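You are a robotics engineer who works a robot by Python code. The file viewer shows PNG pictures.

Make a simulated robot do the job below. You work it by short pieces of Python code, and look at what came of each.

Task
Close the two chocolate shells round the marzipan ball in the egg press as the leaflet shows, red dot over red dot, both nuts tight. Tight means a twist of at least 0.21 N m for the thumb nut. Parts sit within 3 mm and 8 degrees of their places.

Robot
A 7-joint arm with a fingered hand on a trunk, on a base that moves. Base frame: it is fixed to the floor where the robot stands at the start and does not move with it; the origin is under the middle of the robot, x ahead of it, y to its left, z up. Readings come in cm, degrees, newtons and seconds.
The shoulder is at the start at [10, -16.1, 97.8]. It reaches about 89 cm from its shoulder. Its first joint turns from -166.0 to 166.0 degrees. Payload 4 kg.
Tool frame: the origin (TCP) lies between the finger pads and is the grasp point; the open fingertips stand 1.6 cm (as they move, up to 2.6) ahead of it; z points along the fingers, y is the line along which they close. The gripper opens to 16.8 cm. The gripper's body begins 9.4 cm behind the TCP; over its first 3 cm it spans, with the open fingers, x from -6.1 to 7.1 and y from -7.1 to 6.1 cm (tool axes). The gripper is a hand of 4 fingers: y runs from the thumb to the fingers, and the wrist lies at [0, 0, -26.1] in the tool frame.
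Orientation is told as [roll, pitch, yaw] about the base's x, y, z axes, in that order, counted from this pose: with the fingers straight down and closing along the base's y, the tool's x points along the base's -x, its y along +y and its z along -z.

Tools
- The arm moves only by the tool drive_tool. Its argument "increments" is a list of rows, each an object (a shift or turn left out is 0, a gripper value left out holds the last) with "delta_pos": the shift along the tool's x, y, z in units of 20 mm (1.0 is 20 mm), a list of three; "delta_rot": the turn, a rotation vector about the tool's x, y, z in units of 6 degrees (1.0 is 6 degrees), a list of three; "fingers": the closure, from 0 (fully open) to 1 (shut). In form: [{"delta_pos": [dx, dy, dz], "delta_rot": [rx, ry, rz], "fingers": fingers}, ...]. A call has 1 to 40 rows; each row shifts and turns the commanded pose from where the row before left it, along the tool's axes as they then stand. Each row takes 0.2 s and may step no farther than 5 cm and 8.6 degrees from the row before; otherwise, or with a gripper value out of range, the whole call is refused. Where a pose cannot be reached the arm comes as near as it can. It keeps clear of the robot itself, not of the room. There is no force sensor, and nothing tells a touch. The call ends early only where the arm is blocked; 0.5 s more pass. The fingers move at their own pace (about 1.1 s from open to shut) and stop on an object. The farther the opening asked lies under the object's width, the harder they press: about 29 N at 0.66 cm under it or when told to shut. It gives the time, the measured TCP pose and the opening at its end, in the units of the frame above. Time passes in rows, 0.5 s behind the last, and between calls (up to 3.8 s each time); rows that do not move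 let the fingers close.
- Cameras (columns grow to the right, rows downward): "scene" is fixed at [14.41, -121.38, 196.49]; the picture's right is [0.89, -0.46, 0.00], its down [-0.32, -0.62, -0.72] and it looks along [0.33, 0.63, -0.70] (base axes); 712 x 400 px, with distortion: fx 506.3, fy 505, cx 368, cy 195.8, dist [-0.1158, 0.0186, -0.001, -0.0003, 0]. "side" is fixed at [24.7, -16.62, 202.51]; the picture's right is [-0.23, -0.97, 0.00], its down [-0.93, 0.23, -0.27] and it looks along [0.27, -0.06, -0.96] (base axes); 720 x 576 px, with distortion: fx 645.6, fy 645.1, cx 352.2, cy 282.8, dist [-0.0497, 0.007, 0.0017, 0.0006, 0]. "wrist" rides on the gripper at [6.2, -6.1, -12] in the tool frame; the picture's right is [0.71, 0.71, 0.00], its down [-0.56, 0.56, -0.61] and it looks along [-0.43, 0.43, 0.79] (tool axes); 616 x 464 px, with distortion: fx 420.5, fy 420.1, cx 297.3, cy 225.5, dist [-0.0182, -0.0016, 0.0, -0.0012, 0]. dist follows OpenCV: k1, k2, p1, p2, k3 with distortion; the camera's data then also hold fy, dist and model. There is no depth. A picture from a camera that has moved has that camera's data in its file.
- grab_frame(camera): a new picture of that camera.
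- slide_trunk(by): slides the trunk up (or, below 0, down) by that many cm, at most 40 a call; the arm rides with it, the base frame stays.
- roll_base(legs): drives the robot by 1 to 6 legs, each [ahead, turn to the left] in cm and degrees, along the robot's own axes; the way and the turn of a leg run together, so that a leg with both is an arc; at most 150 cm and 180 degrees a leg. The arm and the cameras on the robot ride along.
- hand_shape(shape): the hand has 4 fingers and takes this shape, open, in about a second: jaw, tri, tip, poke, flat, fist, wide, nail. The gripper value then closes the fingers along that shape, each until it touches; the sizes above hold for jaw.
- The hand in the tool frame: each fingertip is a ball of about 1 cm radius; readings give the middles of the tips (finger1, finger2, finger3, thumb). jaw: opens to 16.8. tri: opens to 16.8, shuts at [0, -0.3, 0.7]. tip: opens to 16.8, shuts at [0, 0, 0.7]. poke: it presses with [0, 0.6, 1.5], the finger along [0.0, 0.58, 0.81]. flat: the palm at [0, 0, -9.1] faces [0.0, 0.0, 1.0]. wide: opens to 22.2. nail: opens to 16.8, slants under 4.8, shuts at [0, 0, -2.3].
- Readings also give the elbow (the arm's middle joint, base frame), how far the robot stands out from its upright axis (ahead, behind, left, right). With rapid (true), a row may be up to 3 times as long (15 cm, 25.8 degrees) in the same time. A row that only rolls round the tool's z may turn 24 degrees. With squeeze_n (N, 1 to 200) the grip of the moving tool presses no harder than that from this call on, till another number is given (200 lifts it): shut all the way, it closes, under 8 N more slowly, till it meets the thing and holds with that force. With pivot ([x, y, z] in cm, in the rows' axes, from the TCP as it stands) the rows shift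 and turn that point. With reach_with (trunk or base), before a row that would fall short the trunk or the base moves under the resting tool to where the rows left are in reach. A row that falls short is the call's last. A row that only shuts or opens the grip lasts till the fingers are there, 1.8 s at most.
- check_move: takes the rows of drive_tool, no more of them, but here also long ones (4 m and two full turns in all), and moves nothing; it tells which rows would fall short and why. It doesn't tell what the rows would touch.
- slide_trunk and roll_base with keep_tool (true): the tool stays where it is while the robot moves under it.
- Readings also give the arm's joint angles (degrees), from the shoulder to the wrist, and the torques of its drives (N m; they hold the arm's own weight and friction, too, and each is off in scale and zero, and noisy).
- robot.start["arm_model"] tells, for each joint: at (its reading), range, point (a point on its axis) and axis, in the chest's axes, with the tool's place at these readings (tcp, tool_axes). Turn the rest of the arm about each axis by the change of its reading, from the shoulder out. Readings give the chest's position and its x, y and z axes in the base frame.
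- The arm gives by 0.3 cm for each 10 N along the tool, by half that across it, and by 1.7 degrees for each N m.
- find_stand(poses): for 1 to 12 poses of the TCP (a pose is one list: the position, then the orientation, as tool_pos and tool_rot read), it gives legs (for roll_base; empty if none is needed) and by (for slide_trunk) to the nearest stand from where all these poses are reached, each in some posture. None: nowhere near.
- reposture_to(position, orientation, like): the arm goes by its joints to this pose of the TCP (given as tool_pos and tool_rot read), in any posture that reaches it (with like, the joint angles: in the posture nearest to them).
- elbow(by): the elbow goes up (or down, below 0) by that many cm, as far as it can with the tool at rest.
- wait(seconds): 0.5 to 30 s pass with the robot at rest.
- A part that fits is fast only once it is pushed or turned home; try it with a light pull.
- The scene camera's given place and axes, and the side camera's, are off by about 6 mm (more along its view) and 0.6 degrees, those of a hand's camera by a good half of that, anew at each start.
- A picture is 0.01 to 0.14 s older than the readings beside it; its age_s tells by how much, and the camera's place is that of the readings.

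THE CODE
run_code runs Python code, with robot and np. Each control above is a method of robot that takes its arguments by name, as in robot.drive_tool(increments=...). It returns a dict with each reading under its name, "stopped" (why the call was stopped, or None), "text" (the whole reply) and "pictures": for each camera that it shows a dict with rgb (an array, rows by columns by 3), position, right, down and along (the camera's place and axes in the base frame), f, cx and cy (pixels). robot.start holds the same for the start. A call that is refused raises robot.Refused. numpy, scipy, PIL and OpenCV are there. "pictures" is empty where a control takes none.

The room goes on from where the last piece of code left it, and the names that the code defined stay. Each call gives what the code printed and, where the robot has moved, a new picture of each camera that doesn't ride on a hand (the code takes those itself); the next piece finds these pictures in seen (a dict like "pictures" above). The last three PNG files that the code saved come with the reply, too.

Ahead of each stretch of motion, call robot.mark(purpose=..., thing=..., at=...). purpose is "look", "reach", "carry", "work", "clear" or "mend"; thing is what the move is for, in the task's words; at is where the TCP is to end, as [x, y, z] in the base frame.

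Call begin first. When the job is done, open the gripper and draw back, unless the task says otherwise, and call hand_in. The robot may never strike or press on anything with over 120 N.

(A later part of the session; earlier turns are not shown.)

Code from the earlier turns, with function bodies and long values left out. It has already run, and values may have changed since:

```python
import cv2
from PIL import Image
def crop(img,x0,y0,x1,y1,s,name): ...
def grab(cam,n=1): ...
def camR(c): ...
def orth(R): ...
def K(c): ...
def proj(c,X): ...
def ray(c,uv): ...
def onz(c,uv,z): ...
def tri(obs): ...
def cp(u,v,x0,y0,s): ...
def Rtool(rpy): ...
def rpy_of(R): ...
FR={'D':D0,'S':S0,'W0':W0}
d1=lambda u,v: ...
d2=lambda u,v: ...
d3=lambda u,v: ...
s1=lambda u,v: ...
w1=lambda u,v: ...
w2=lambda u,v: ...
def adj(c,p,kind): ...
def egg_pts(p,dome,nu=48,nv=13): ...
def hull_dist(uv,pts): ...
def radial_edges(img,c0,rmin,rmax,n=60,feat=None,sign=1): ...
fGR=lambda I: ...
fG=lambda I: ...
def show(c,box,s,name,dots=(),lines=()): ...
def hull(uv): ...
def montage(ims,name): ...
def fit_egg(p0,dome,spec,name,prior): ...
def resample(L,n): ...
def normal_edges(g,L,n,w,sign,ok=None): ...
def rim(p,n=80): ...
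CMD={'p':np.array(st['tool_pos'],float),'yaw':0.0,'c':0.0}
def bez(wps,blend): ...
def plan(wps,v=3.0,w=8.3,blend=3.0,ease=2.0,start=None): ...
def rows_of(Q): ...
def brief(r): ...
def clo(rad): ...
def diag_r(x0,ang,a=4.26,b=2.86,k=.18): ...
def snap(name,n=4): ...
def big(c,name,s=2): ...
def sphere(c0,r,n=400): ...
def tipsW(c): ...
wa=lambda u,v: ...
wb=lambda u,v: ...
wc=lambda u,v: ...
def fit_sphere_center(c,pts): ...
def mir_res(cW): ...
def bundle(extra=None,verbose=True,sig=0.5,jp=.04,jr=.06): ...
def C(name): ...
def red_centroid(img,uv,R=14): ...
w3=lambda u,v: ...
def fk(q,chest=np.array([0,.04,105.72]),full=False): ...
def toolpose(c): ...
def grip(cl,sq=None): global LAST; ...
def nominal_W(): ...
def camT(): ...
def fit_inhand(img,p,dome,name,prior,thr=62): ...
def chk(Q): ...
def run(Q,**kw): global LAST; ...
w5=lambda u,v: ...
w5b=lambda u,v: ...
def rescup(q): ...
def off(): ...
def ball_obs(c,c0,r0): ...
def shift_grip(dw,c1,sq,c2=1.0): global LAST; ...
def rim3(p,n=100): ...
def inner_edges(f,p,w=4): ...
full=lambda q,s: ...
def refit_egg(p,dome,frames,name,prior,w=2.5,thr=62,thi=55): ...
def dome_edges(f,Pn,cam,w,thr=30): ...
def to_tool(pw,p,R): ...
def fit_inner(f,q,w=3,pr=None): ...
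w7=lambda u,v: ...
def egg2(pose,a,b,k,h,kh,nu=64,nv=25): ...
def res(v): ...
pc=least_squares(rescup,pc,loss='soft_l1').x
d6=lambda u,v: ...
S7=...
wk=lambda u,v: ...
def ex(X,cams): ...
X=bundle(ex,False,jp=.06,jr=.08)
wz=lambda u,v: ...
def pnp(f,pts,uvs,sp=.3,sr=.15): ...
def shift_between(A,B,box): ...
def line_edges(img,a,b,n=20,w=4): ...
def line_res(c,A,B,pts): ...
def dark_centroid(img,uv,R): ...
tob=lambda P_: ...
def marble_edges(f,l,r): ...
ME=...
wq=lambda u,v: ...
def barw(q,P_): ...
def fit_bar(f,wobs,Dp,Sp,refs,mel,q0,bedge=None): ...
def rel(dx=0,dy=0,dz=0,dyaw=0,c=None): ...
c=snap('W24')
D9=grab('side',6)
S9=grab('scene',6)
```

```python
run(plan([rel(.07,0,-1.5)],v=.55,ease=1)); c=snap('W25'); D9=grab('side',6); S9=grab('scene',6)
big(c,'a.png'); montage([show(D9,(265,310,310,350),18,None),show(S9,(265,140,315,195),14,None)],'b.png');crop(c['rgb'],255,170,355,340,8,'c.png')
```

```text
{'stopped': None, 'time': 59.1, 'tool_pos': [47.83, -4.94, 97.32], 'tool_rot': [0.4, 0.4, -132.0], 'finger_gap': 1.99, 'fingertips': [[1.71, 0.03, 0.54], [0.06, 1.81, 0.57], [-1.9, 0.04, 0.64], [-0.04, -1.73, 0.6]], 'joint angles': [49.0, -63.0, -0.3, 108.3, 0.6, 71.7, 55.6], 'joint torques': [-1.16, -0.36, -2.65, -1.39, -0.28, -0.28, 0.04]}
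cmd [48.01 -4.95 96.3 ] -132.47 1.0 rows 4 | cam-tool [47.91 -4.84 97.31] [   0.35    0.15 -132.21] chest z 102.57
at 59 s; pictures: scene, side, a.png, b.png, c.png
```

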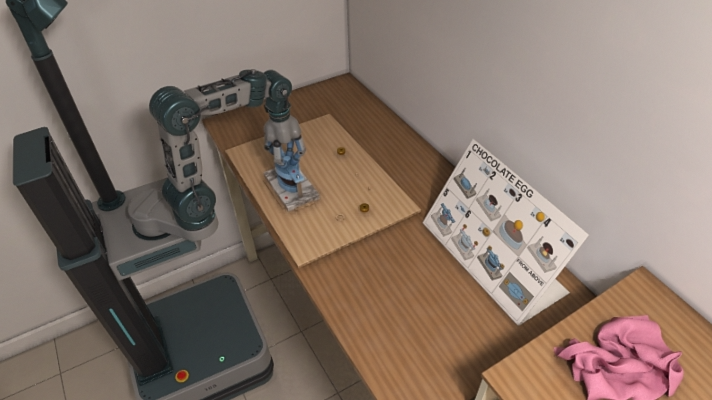

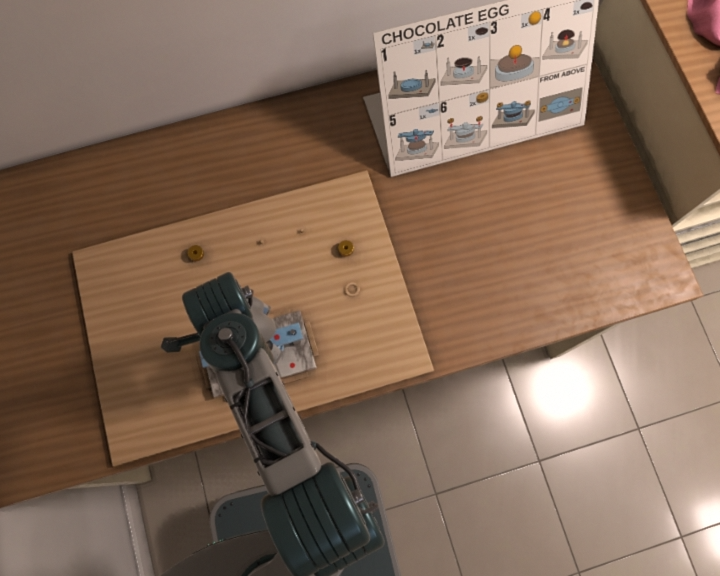

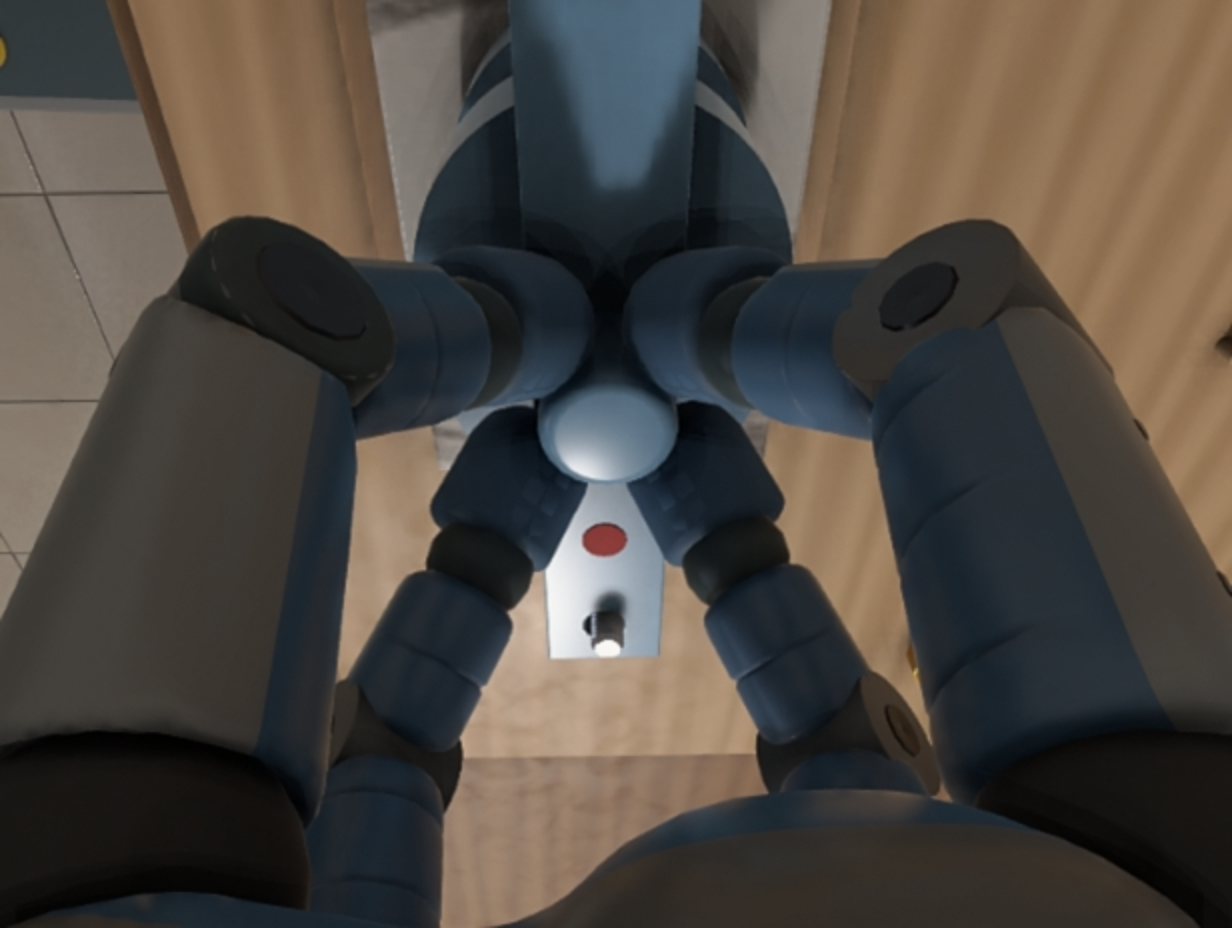

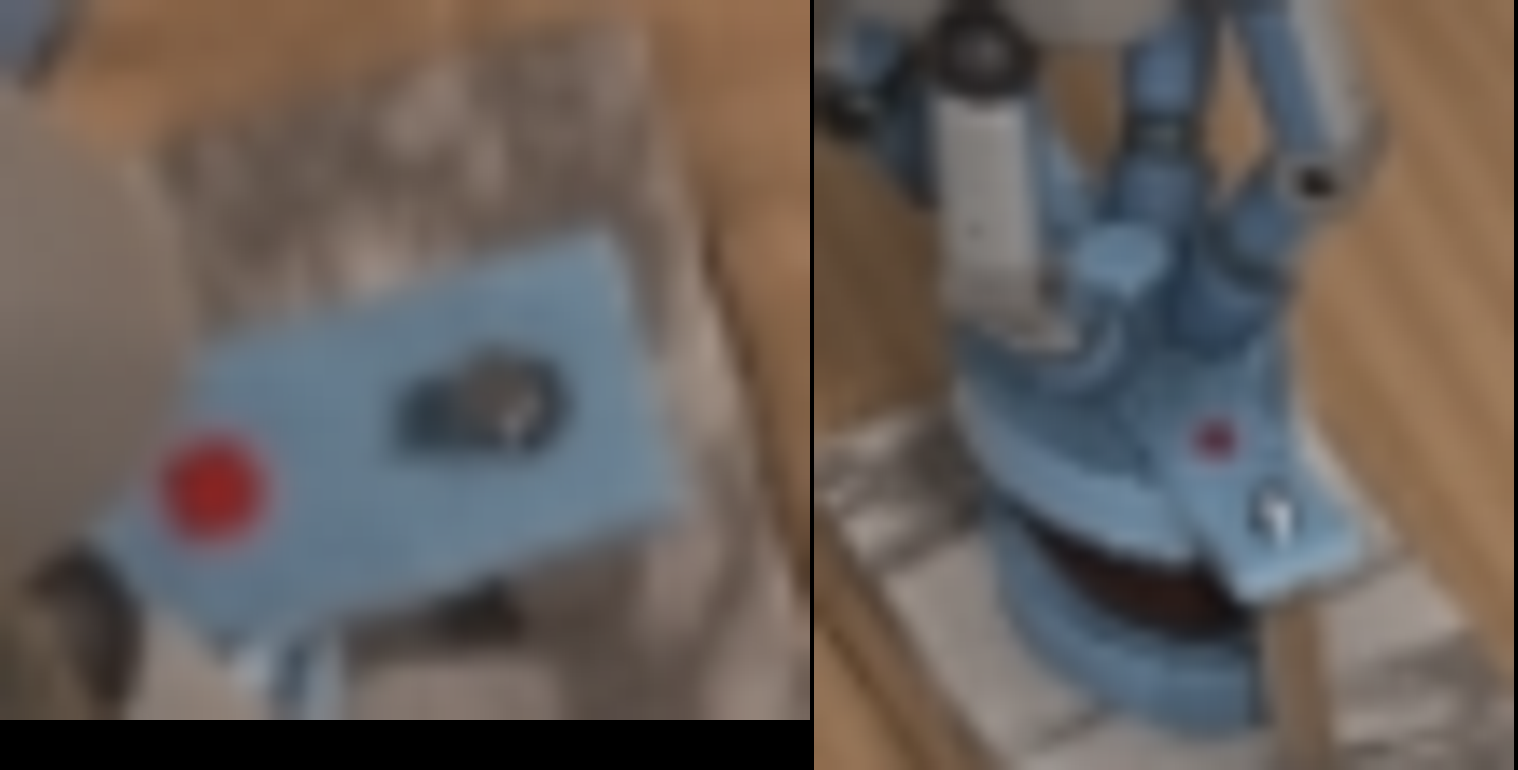

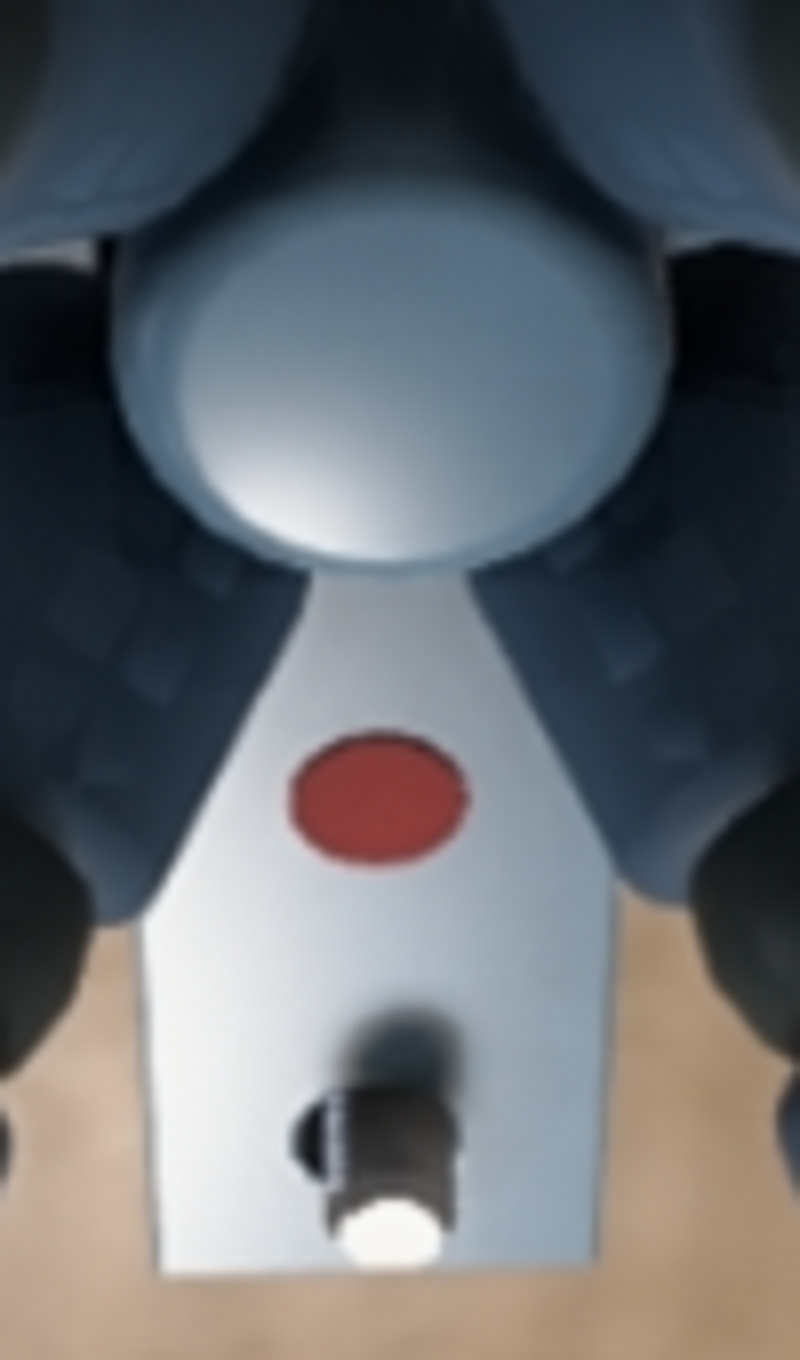

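```python
ME['W25']=marble_edges('W25',((368,6),(399,240)),((833,6),(803,220)))
q25=fit_bar('W25',{'dot':wq(379,798),'knob':wq(393,380),'c1':wq(160,1275),'c2':wq(597,1269)},
 {'dot':red_centroid(D9['rgb'],cp(213,490,265,310,18),5)},{'dot':cp(1216-814,440,265,140,14)},
 {'mNR':w2(438,469)},ME['W25'],np.r_[47.9,-5,95.7,-87,0,0],line_edges(FR['W25']['rgb'],w2(490,758),w2(730,755),10,3))
# thickness from the see-through of the hole in W19: near edge of the hole at the top vs far edge at the bottom
c=C('W19'); top_near=onz(c,[wk(379,1170)],88.05)[0]; top_far=onz(c,[wk(379,1274)],88.05)[0]
for t in(.5,.6,.7,.8,.9,1.): print(t,proj(c,top_far-[0,0,t])[0],wk(379,1212))
# the stud's step in W1 / W3
for f,uv in(('W1',wa(655,1205)),('W3',w3(418,990))):
    c=C(f); zs=np.arange(94,96,.02); d=(X['postR']-c['position'])[:2]; d/=np.linalg.norm(d)
    pts=np.c_[np.tile(X['postR'][:2]-d*.4,(len(zs),1)),zs]; print(f,zs[np.argmin(np.abs(proj(c,pts)[:,1]-uv[1]))])
c=C('W1'); dep=lambda z:(np.r_[X['postR'][:2],z]-c['position'])@c['along']
print('smooth dia',(705-605)/7*dep(94.5)/420.5,'thread',(704-604)/7*dep(95.3)/420.5,'post',(741-570)/7*dep(93.9)/420.5)
crop(np.clip(FR['W3']['rgb']*1.5,0,255).astype(np.uint8),180,375,230,455,16,'a.png')
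cs=C('S'); show(S9,(265,150,320,210),20,'b.png',[],[proj(cs,rim(np.r_[pc[:4],pc[7:]])),proj(cs,rim(np.r_[47.85,-4.9,q25[2]-2.98,pc[3],pc[7:]]))])
```

```text
bar [ 47.88  -5.    95.59 -86.94  -0.3    0.46] sd [0.03 0.06 0.07 0.16 0.51 0.29] jit [-0.01 -0.07 -0.04 -0.03  0.    0.13] cost 11.80805254119652
{'dot': array([0.67, 0.19])}
{'dot': array([0.03, 0.21])}
hole-stud R [ 0.02  0.05 -1.48] L [-0.03  0.06 -1.34] mid [-0.01  0.05 -1.41] yaw 0.183791970530379
0.5 [301.79 238.44] [301.88 236.  ]
0.6 [301.77 237.39] [301.88 236.  ]
0.7 [301.76 236.36] [301.88 236.  ]
0.8 [301.74 235.32] [301.88 236.  ]
0.9 [301.72 234.3 ] [301.88 236.  ]
1.0 [301.71 233.28] [301.88 236.  ]
W1 94.77999999999984
W3 94.85999999999983
smooth dia 0.7914463546767321 thread 0.7700094933269719 post 1.380866041178279
at 59 s; pictures: a.png, b.png
```

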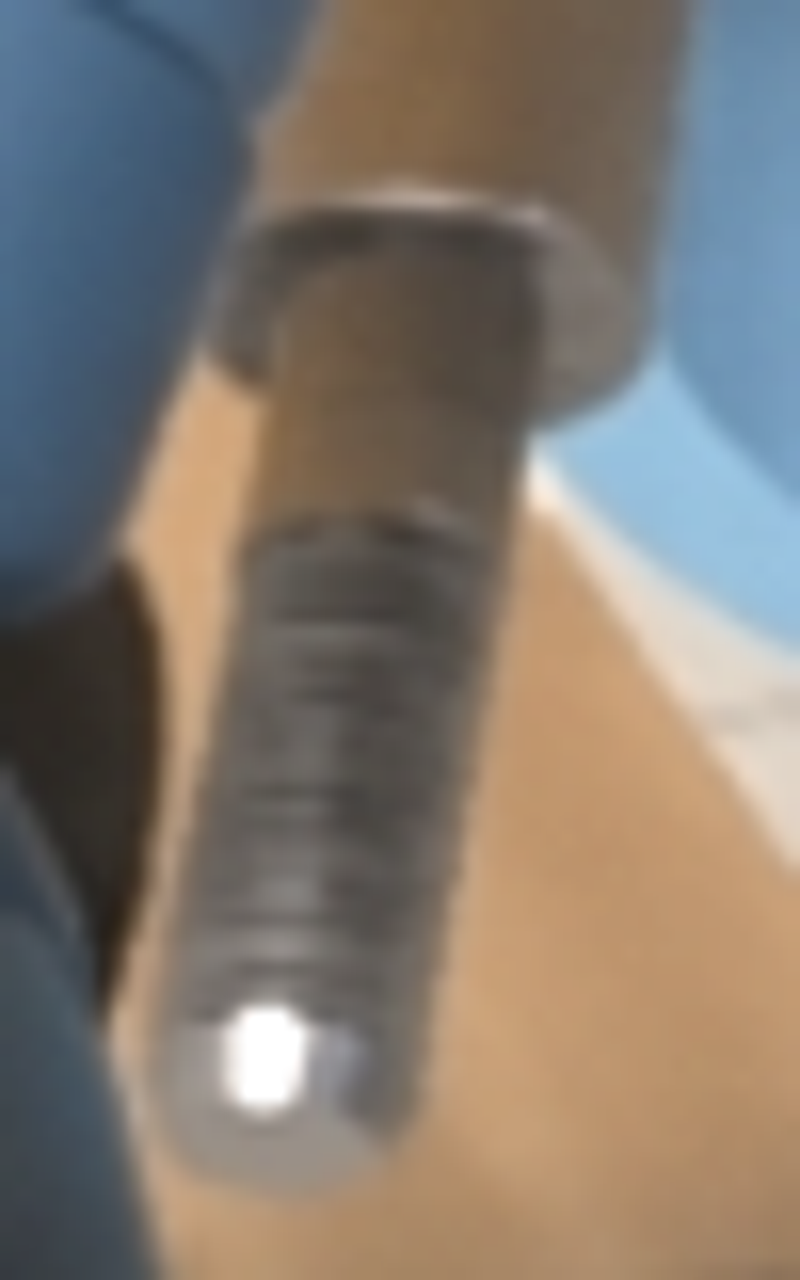

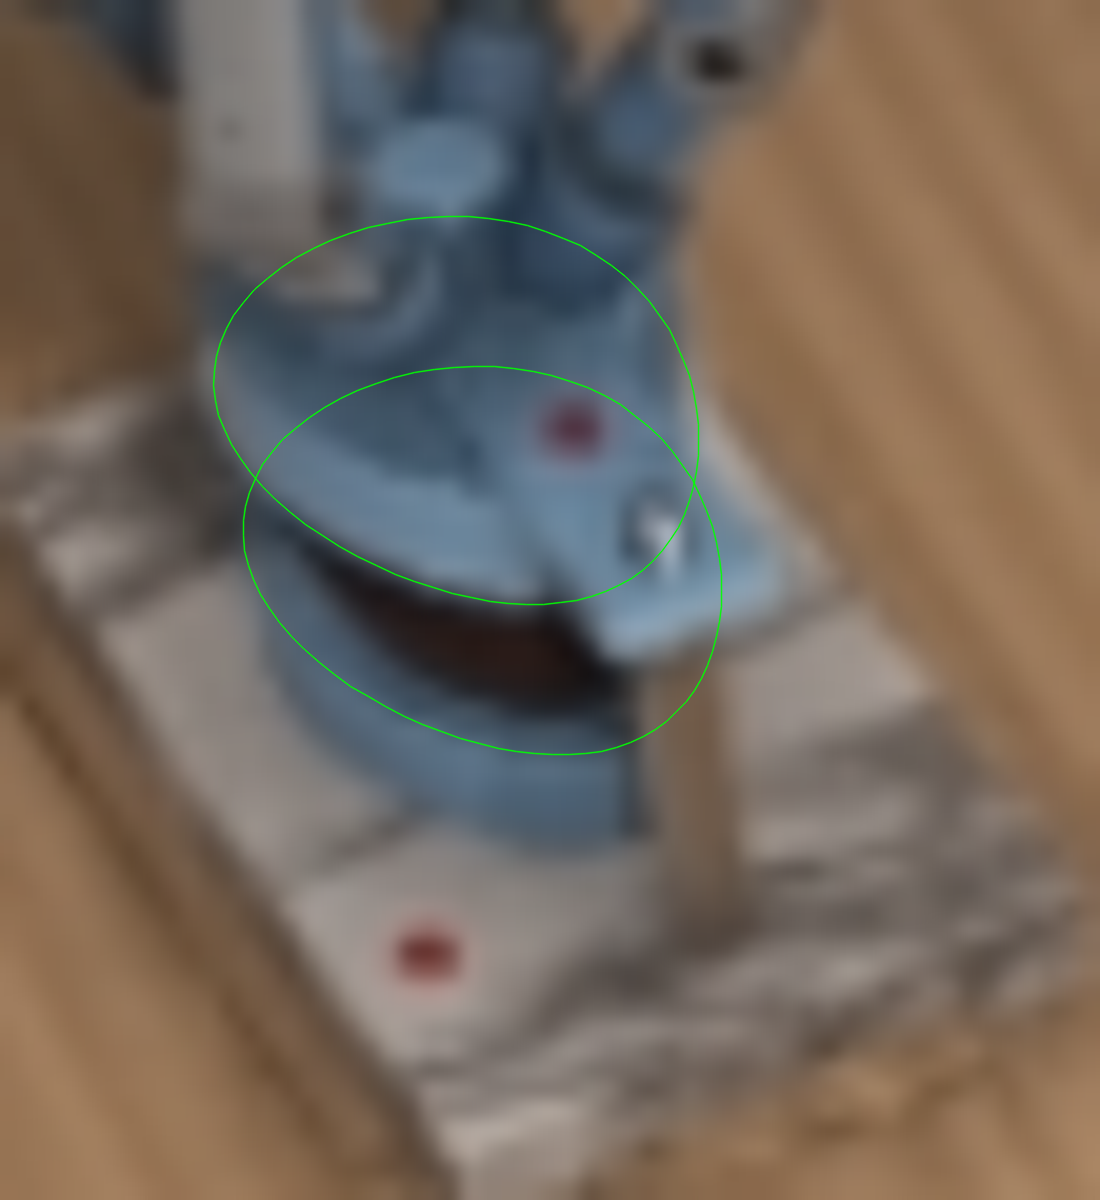

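```python
robot.mark(purpose='mend',thing='top bar of the egg press',at=[48.0,-4.95,96.5])
Q=np.array([rel(),rel(0,0,.55),rel(.03,0,1.0),rel(.13,0,1.0),rel(.13,0,.95),rel(.13,0,.7),rel(.13,0,.45)])
run(Q); c=snap('W26'); S9=grab('scene',6)
montage([show(c,(255,170,355,340),6,None),show(S9,(265,140,315,195),14,None)],'b.png')
```

```text
{'stopped': None, 'time': 60.5, 'tool_pos': [48.02, -4.97, 97.3], 'tool_rot': [0.1, 0.1, -132.1], 'finger_gap': 1.93, 'fingertips': [[1.7, 0.02, 0.7], [-0.03, 1.81, 0.67], [-1.9, 0.04, 0.64], [-0.04, -1.73, 0.6]], 'joint angles': [48.7, -62.4, 0.1, 107.7, 0.4, 72.1, 55.4], 'joint torques': [-0.51, 0.31, -5.56, -4.08, 0.05, -0.91, 0.03]}
cmd [48.14 -4.95 96.75] -132.47 1.0 rows 6 | cam-tool [47.98 -5.07 97.27] [   0.17   -0.01 -132.13] chest z 102.57
at 61 s; pictures: scene, side, b.png
```

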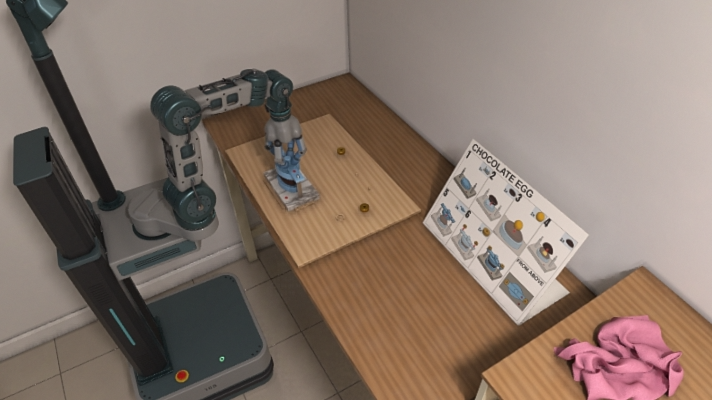

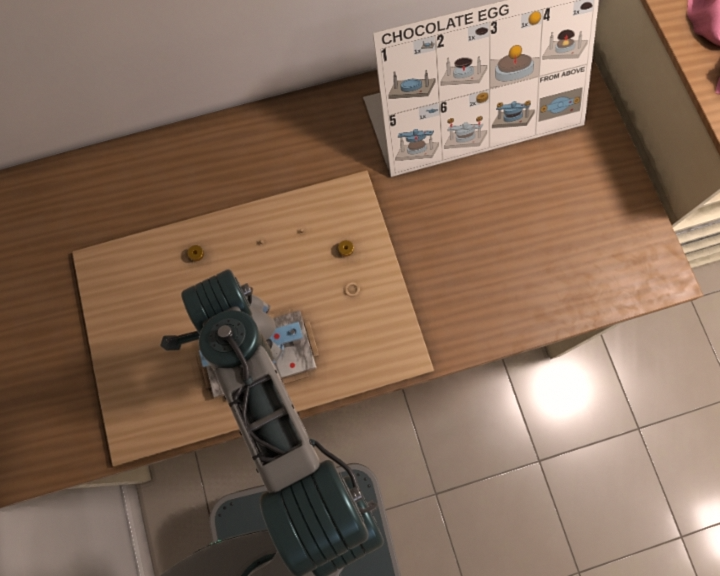

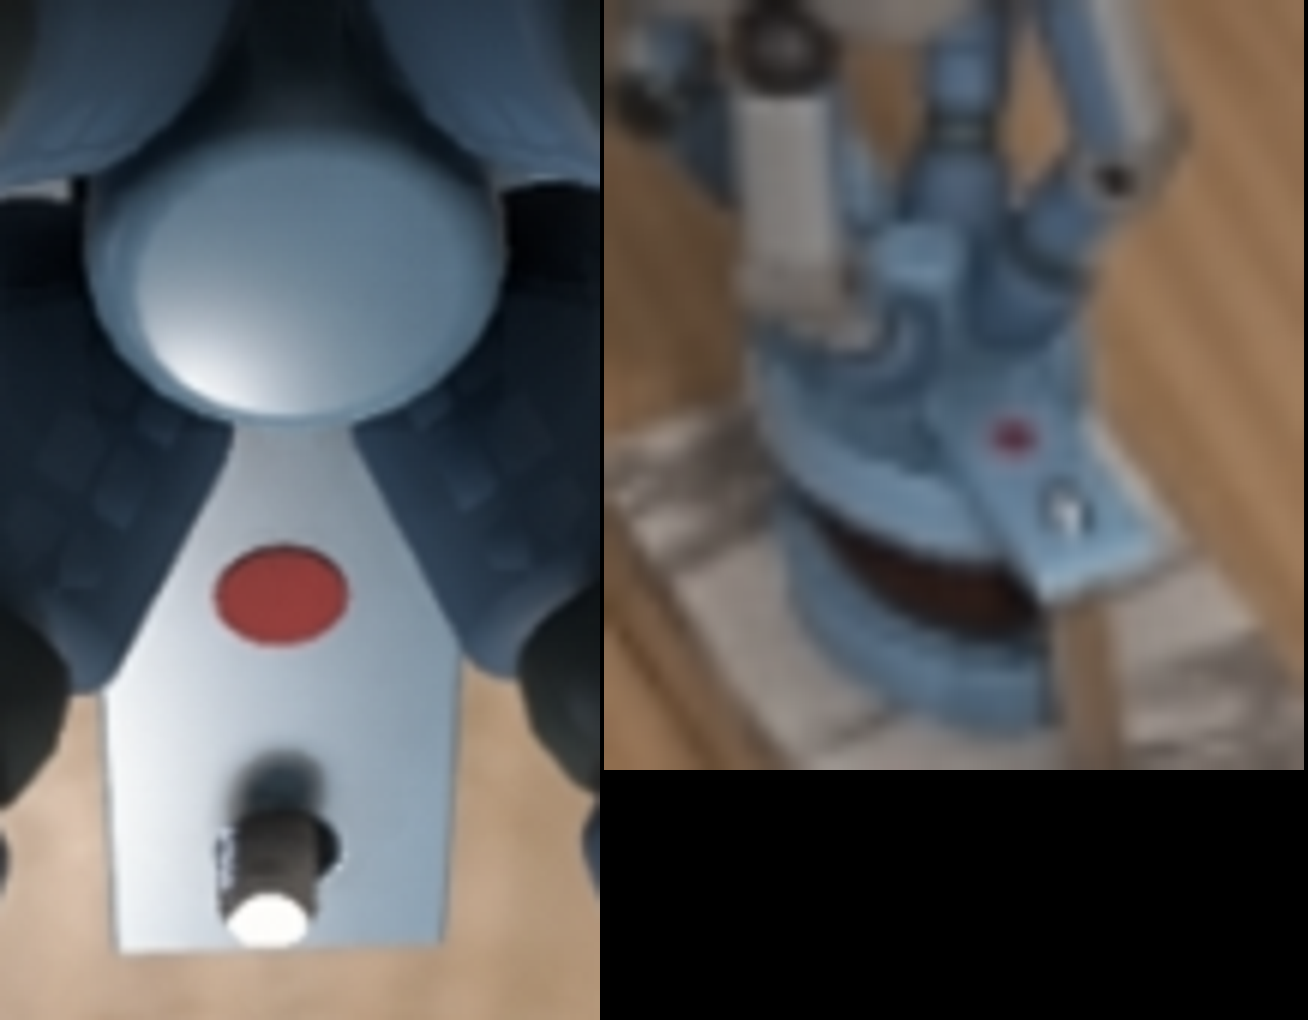

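```python
Dl=grab('side',24); Sl=grab('scene',16)
# rectify the leaflet from its corners
def rect(img,cs,name,W=2200,H=1500,box=None,g=1.0):
    M=cv2.getPerspectiveTransform(np.float32(cs),np.float32([[0,0],[W,0],[W,H],[0,H]]))
    im=cv2.warpPerspective(img,M,(W,H),flags=cv2.INTER_LANCZOS4)
    if box: im=im[box[1]:box[3],box[0]:box[2]]
    if name: Image.fromarray(im).save(name)
    return im
a_=lambda u,v:cp(u,v,365,0,6); b_=lambda u,v:cp(u,v,415,130,6)
A=rect(Dl['rgb'],[a_(97,293),a_(1385,-10),a_(1297,735),a_(178,1037)],None)
B=rect(Sl['rgb'],[b_(328,120),b_(975,678),b_(612,1145),b_(68,555)],None)
def sharp(im): return np.clip(cv2.addWeighted(im.astype(float),1.9,cv2.GaussianBlur(im.astype(float),(0,0),9),-.9,0),0,255).astype(np.uint8)
Image.fromarray(sharp(A)[750:,:1650]).save('a.png'); Image.fromarray(sharp(B)[750:,:1650]).save('b.png'); Image.fromarray(sharp(A)[:750]).save('c.png')
```

```text
at 61 s; pictures: a.png, b.png
```

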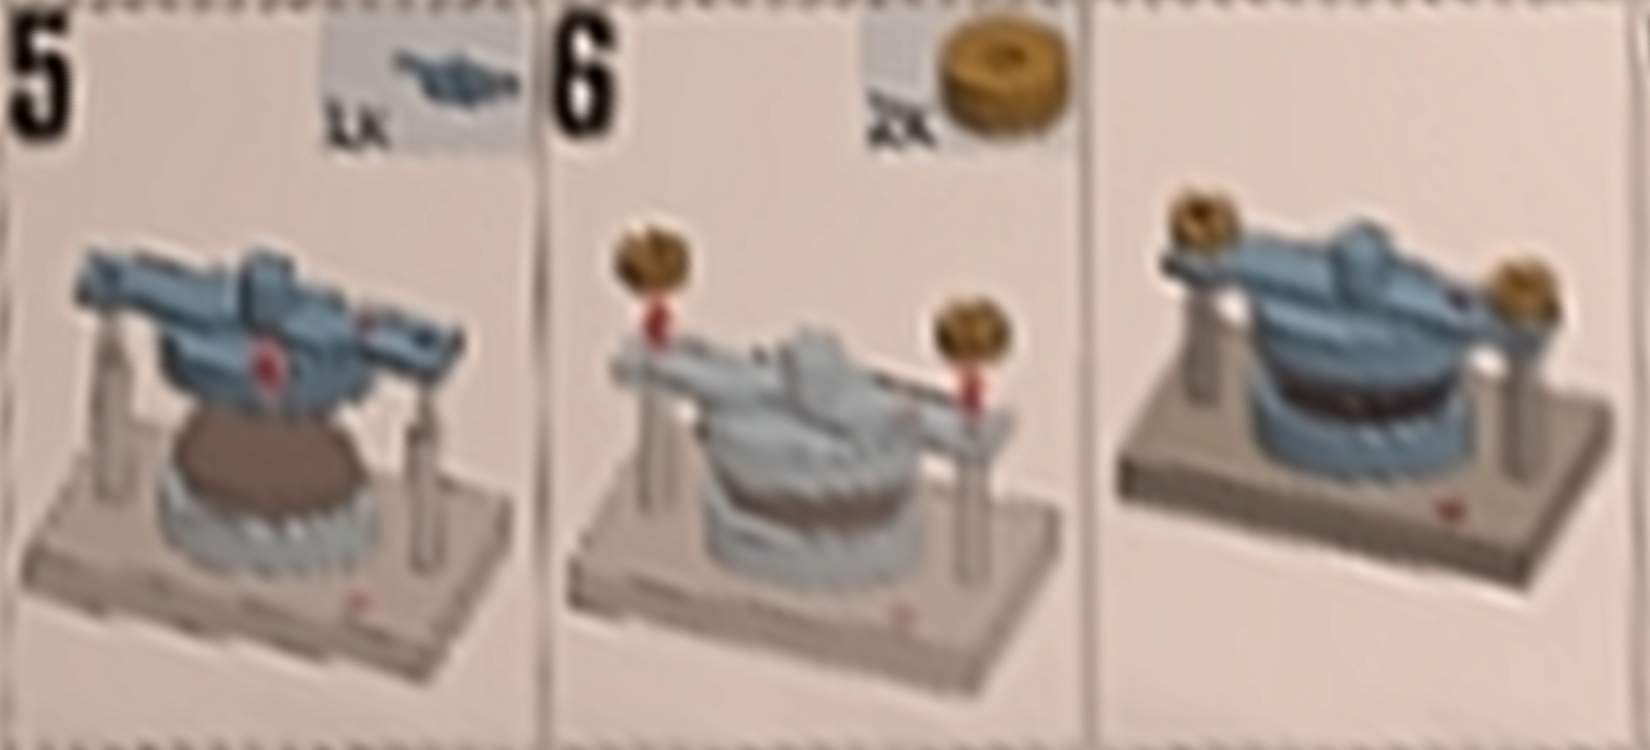

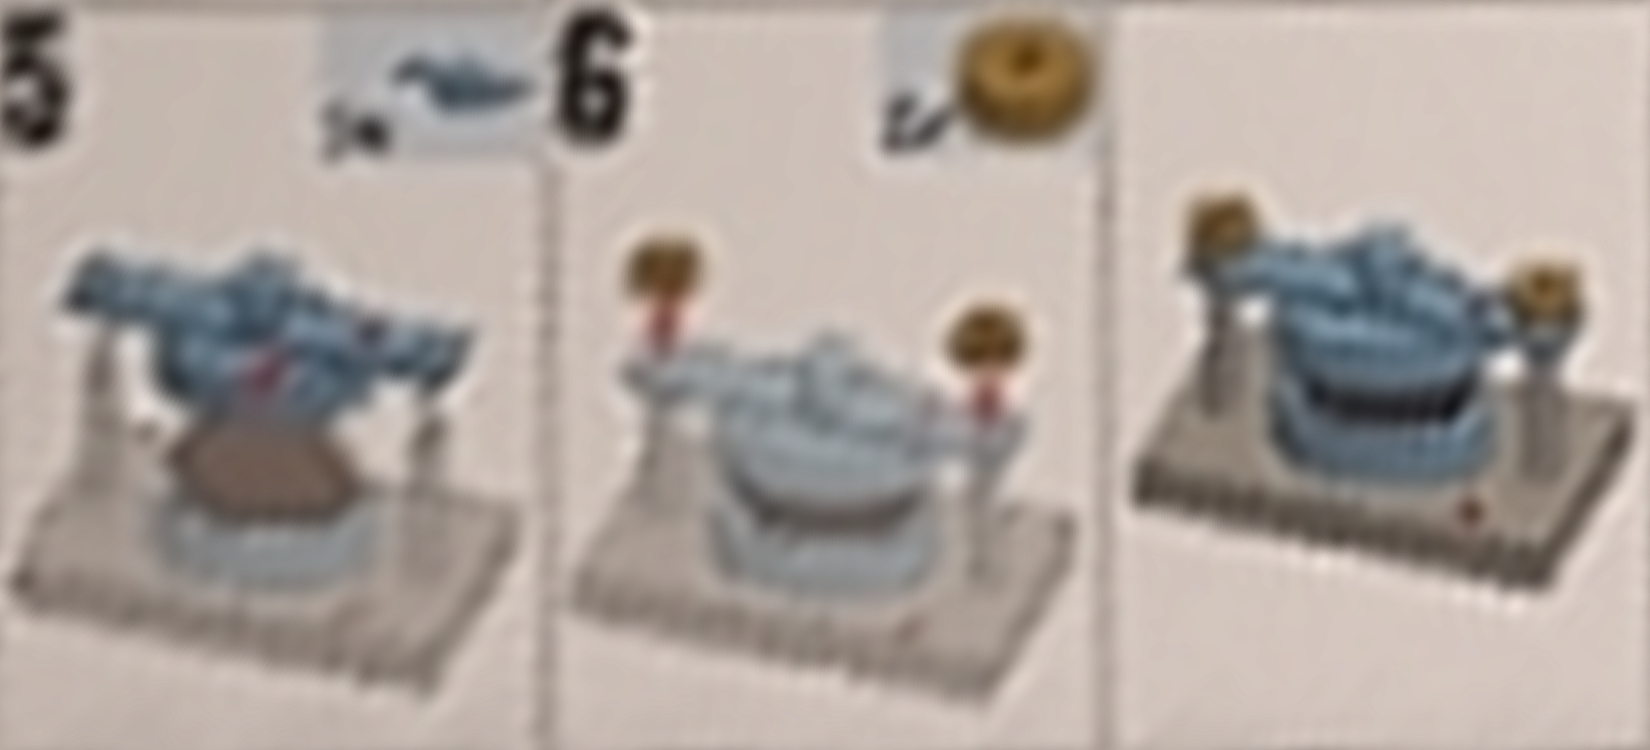

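```python
Q=np.array([rel(),rel(-.04,0,.1),rel(-.07,0,.15),rel(-.1,0,.15),rel(-.13,0,.15)])
run(Q); c=snap('W27'); S9=grab('scene',6)
montage([show(c,(255,170,355,340),6,None),show(S9,(265,140,315,195),14,None)],'b.png')
```

```text
{'stopped': None, 'time': 61.4, 'tool_pos': [48.0, -4.97, 97.31], 'tool_rot': [0.2, 0.2, -132.1], 'finger_gap': 1.93, 'fingertips': [[1.7, 0.02, 0.7], [-0.03, 1.81, 0.67], [-1.9, 0.04, 0.64], [-0.04, -1.73, 0.6]], 'joint angles': [48.7, -62.5, -0.2, 107.9, 0.5, 72.0, 55.4], 'joint torques': [0.13, 0.07, -6.29, -3.91, 0.04, -0.13, -0.01]}
cmd [48.01 -4.95 96.9 ] -132.47 1.0 rows 4 | cam-tool [47.96 -5.08 97.28] [   0.24    0.08 -132.14] chest z 102.46
at 61 s; pictures: scene, side, b.png
```

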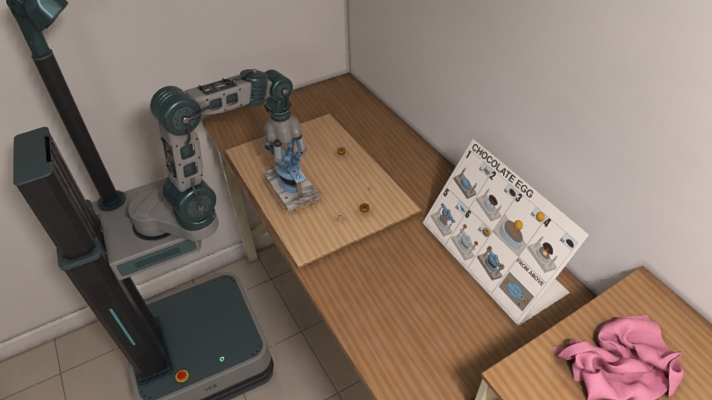

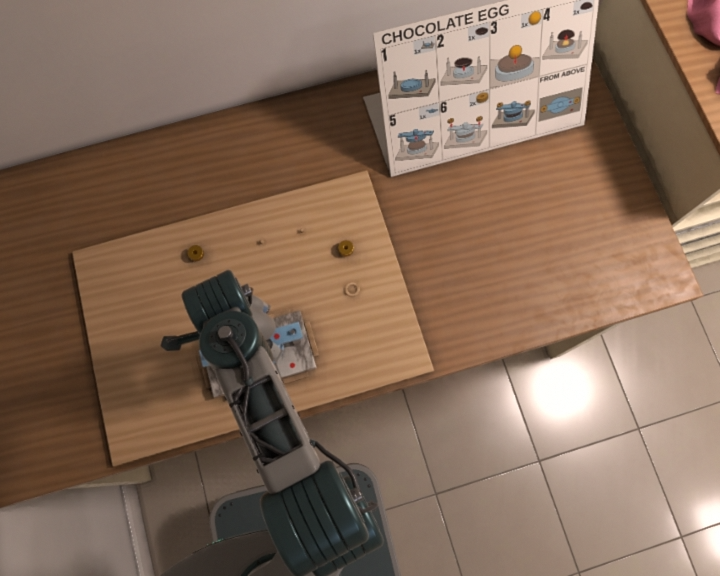

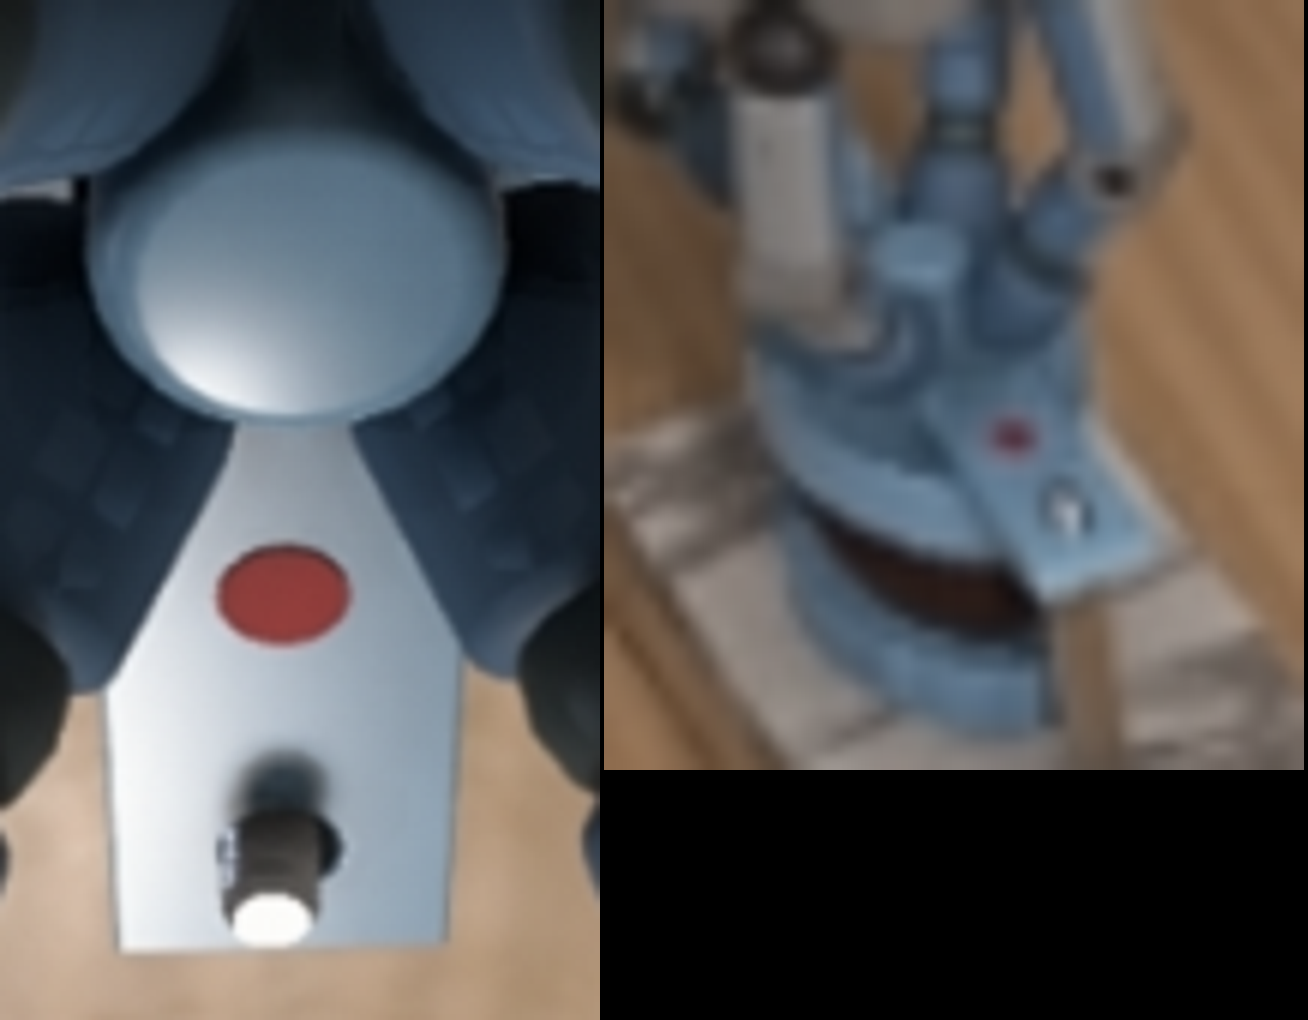

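```python
Q=np.array([rel(),rel(-.04,0,.1),rel(-.08,0,.15),rel(-.12,0,.15),rel(-.15,0,.15),rel(-.18,0,.15)])
run(Q); c=snap('W28'); S9=grab('scene',6)
montage([show(c,(255,170,355,340),6,None),show(S9,(265,140,315,195),14,None)],'b.png')
```

```text
{'stopped': None, 'time': 62.6, 'tool_pos': [47.76, -4.96, 97.31], 'tool_rot': [0.2, 0.2, -132.1], 'finger_gap': 1.92, 'fingertips': [[1.7, 0.02, 0.7], [-0.03, 1.81, 0.67], [-1.9, 0.04, 0.64], [-0.04, -1.73, 0.6]], 'joint angles': [48.8, -62.8, -0.7, 108.4, 0.6, 72.0, 55.6], 'joint torques': [0.06, -0.63, -7.4, -4.38, -0.14, 0.6, -0.03]}
cmd [47.83 -4.95 97.05] -132.47 1.0 rows 5 | cam-tool [47.8  -5.01 97.38] [   0.37    0.01 -132.12] chest z 102.46
at 63 s; pictures: scene, side, b.png
```

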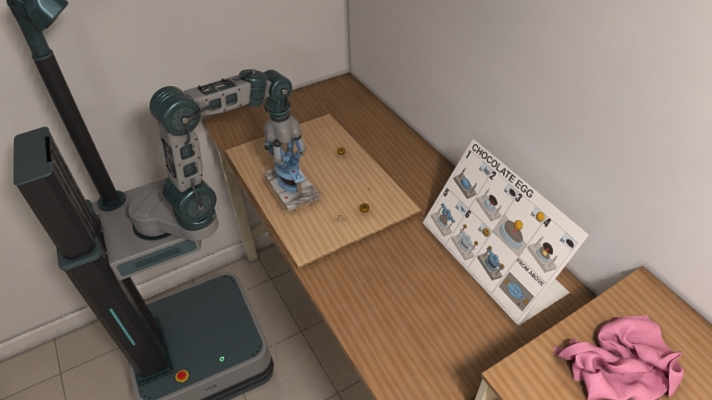

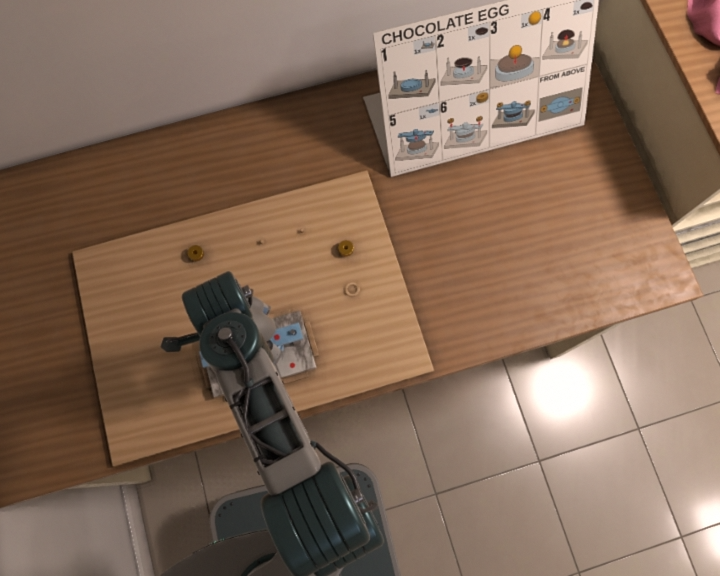

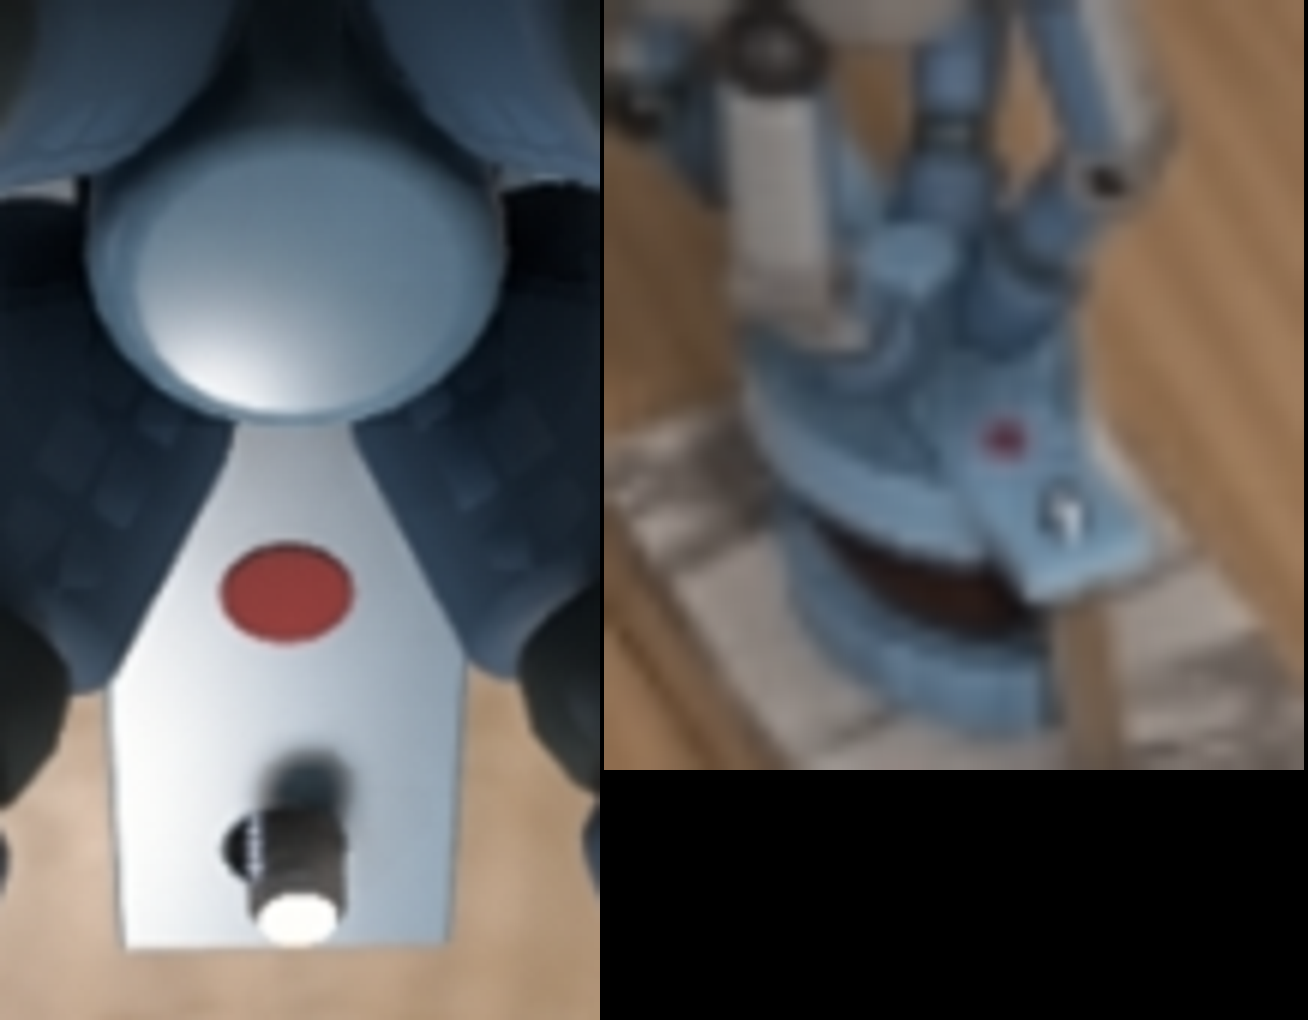

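```python
S9=grab('scene',20); D9=grab('side',12)
def gam(c,g=.6,k=1.1):
    d=dict(c); d['rgb']=np.clip(255*k*(c['rgb']/255.)**g,0,255).astype(np.uint8); return d
bx=(268,155,315,200)
montage([show(gam(S7),bx,16,None),show(gam(S9),bx,16,None)],'a.png')
montage([show(gam(FR[f],.5),(215,0,275,80),6,None) for f in('W22','W23','W24','W28')],'b.png')
montage([show(gam(FR[f],.5),(285,295,320,335),14,None) for f in('W24','W27','W28')],'c.png')
```

```text
at 63 s; pictures: a.png, b.png, c.png
```

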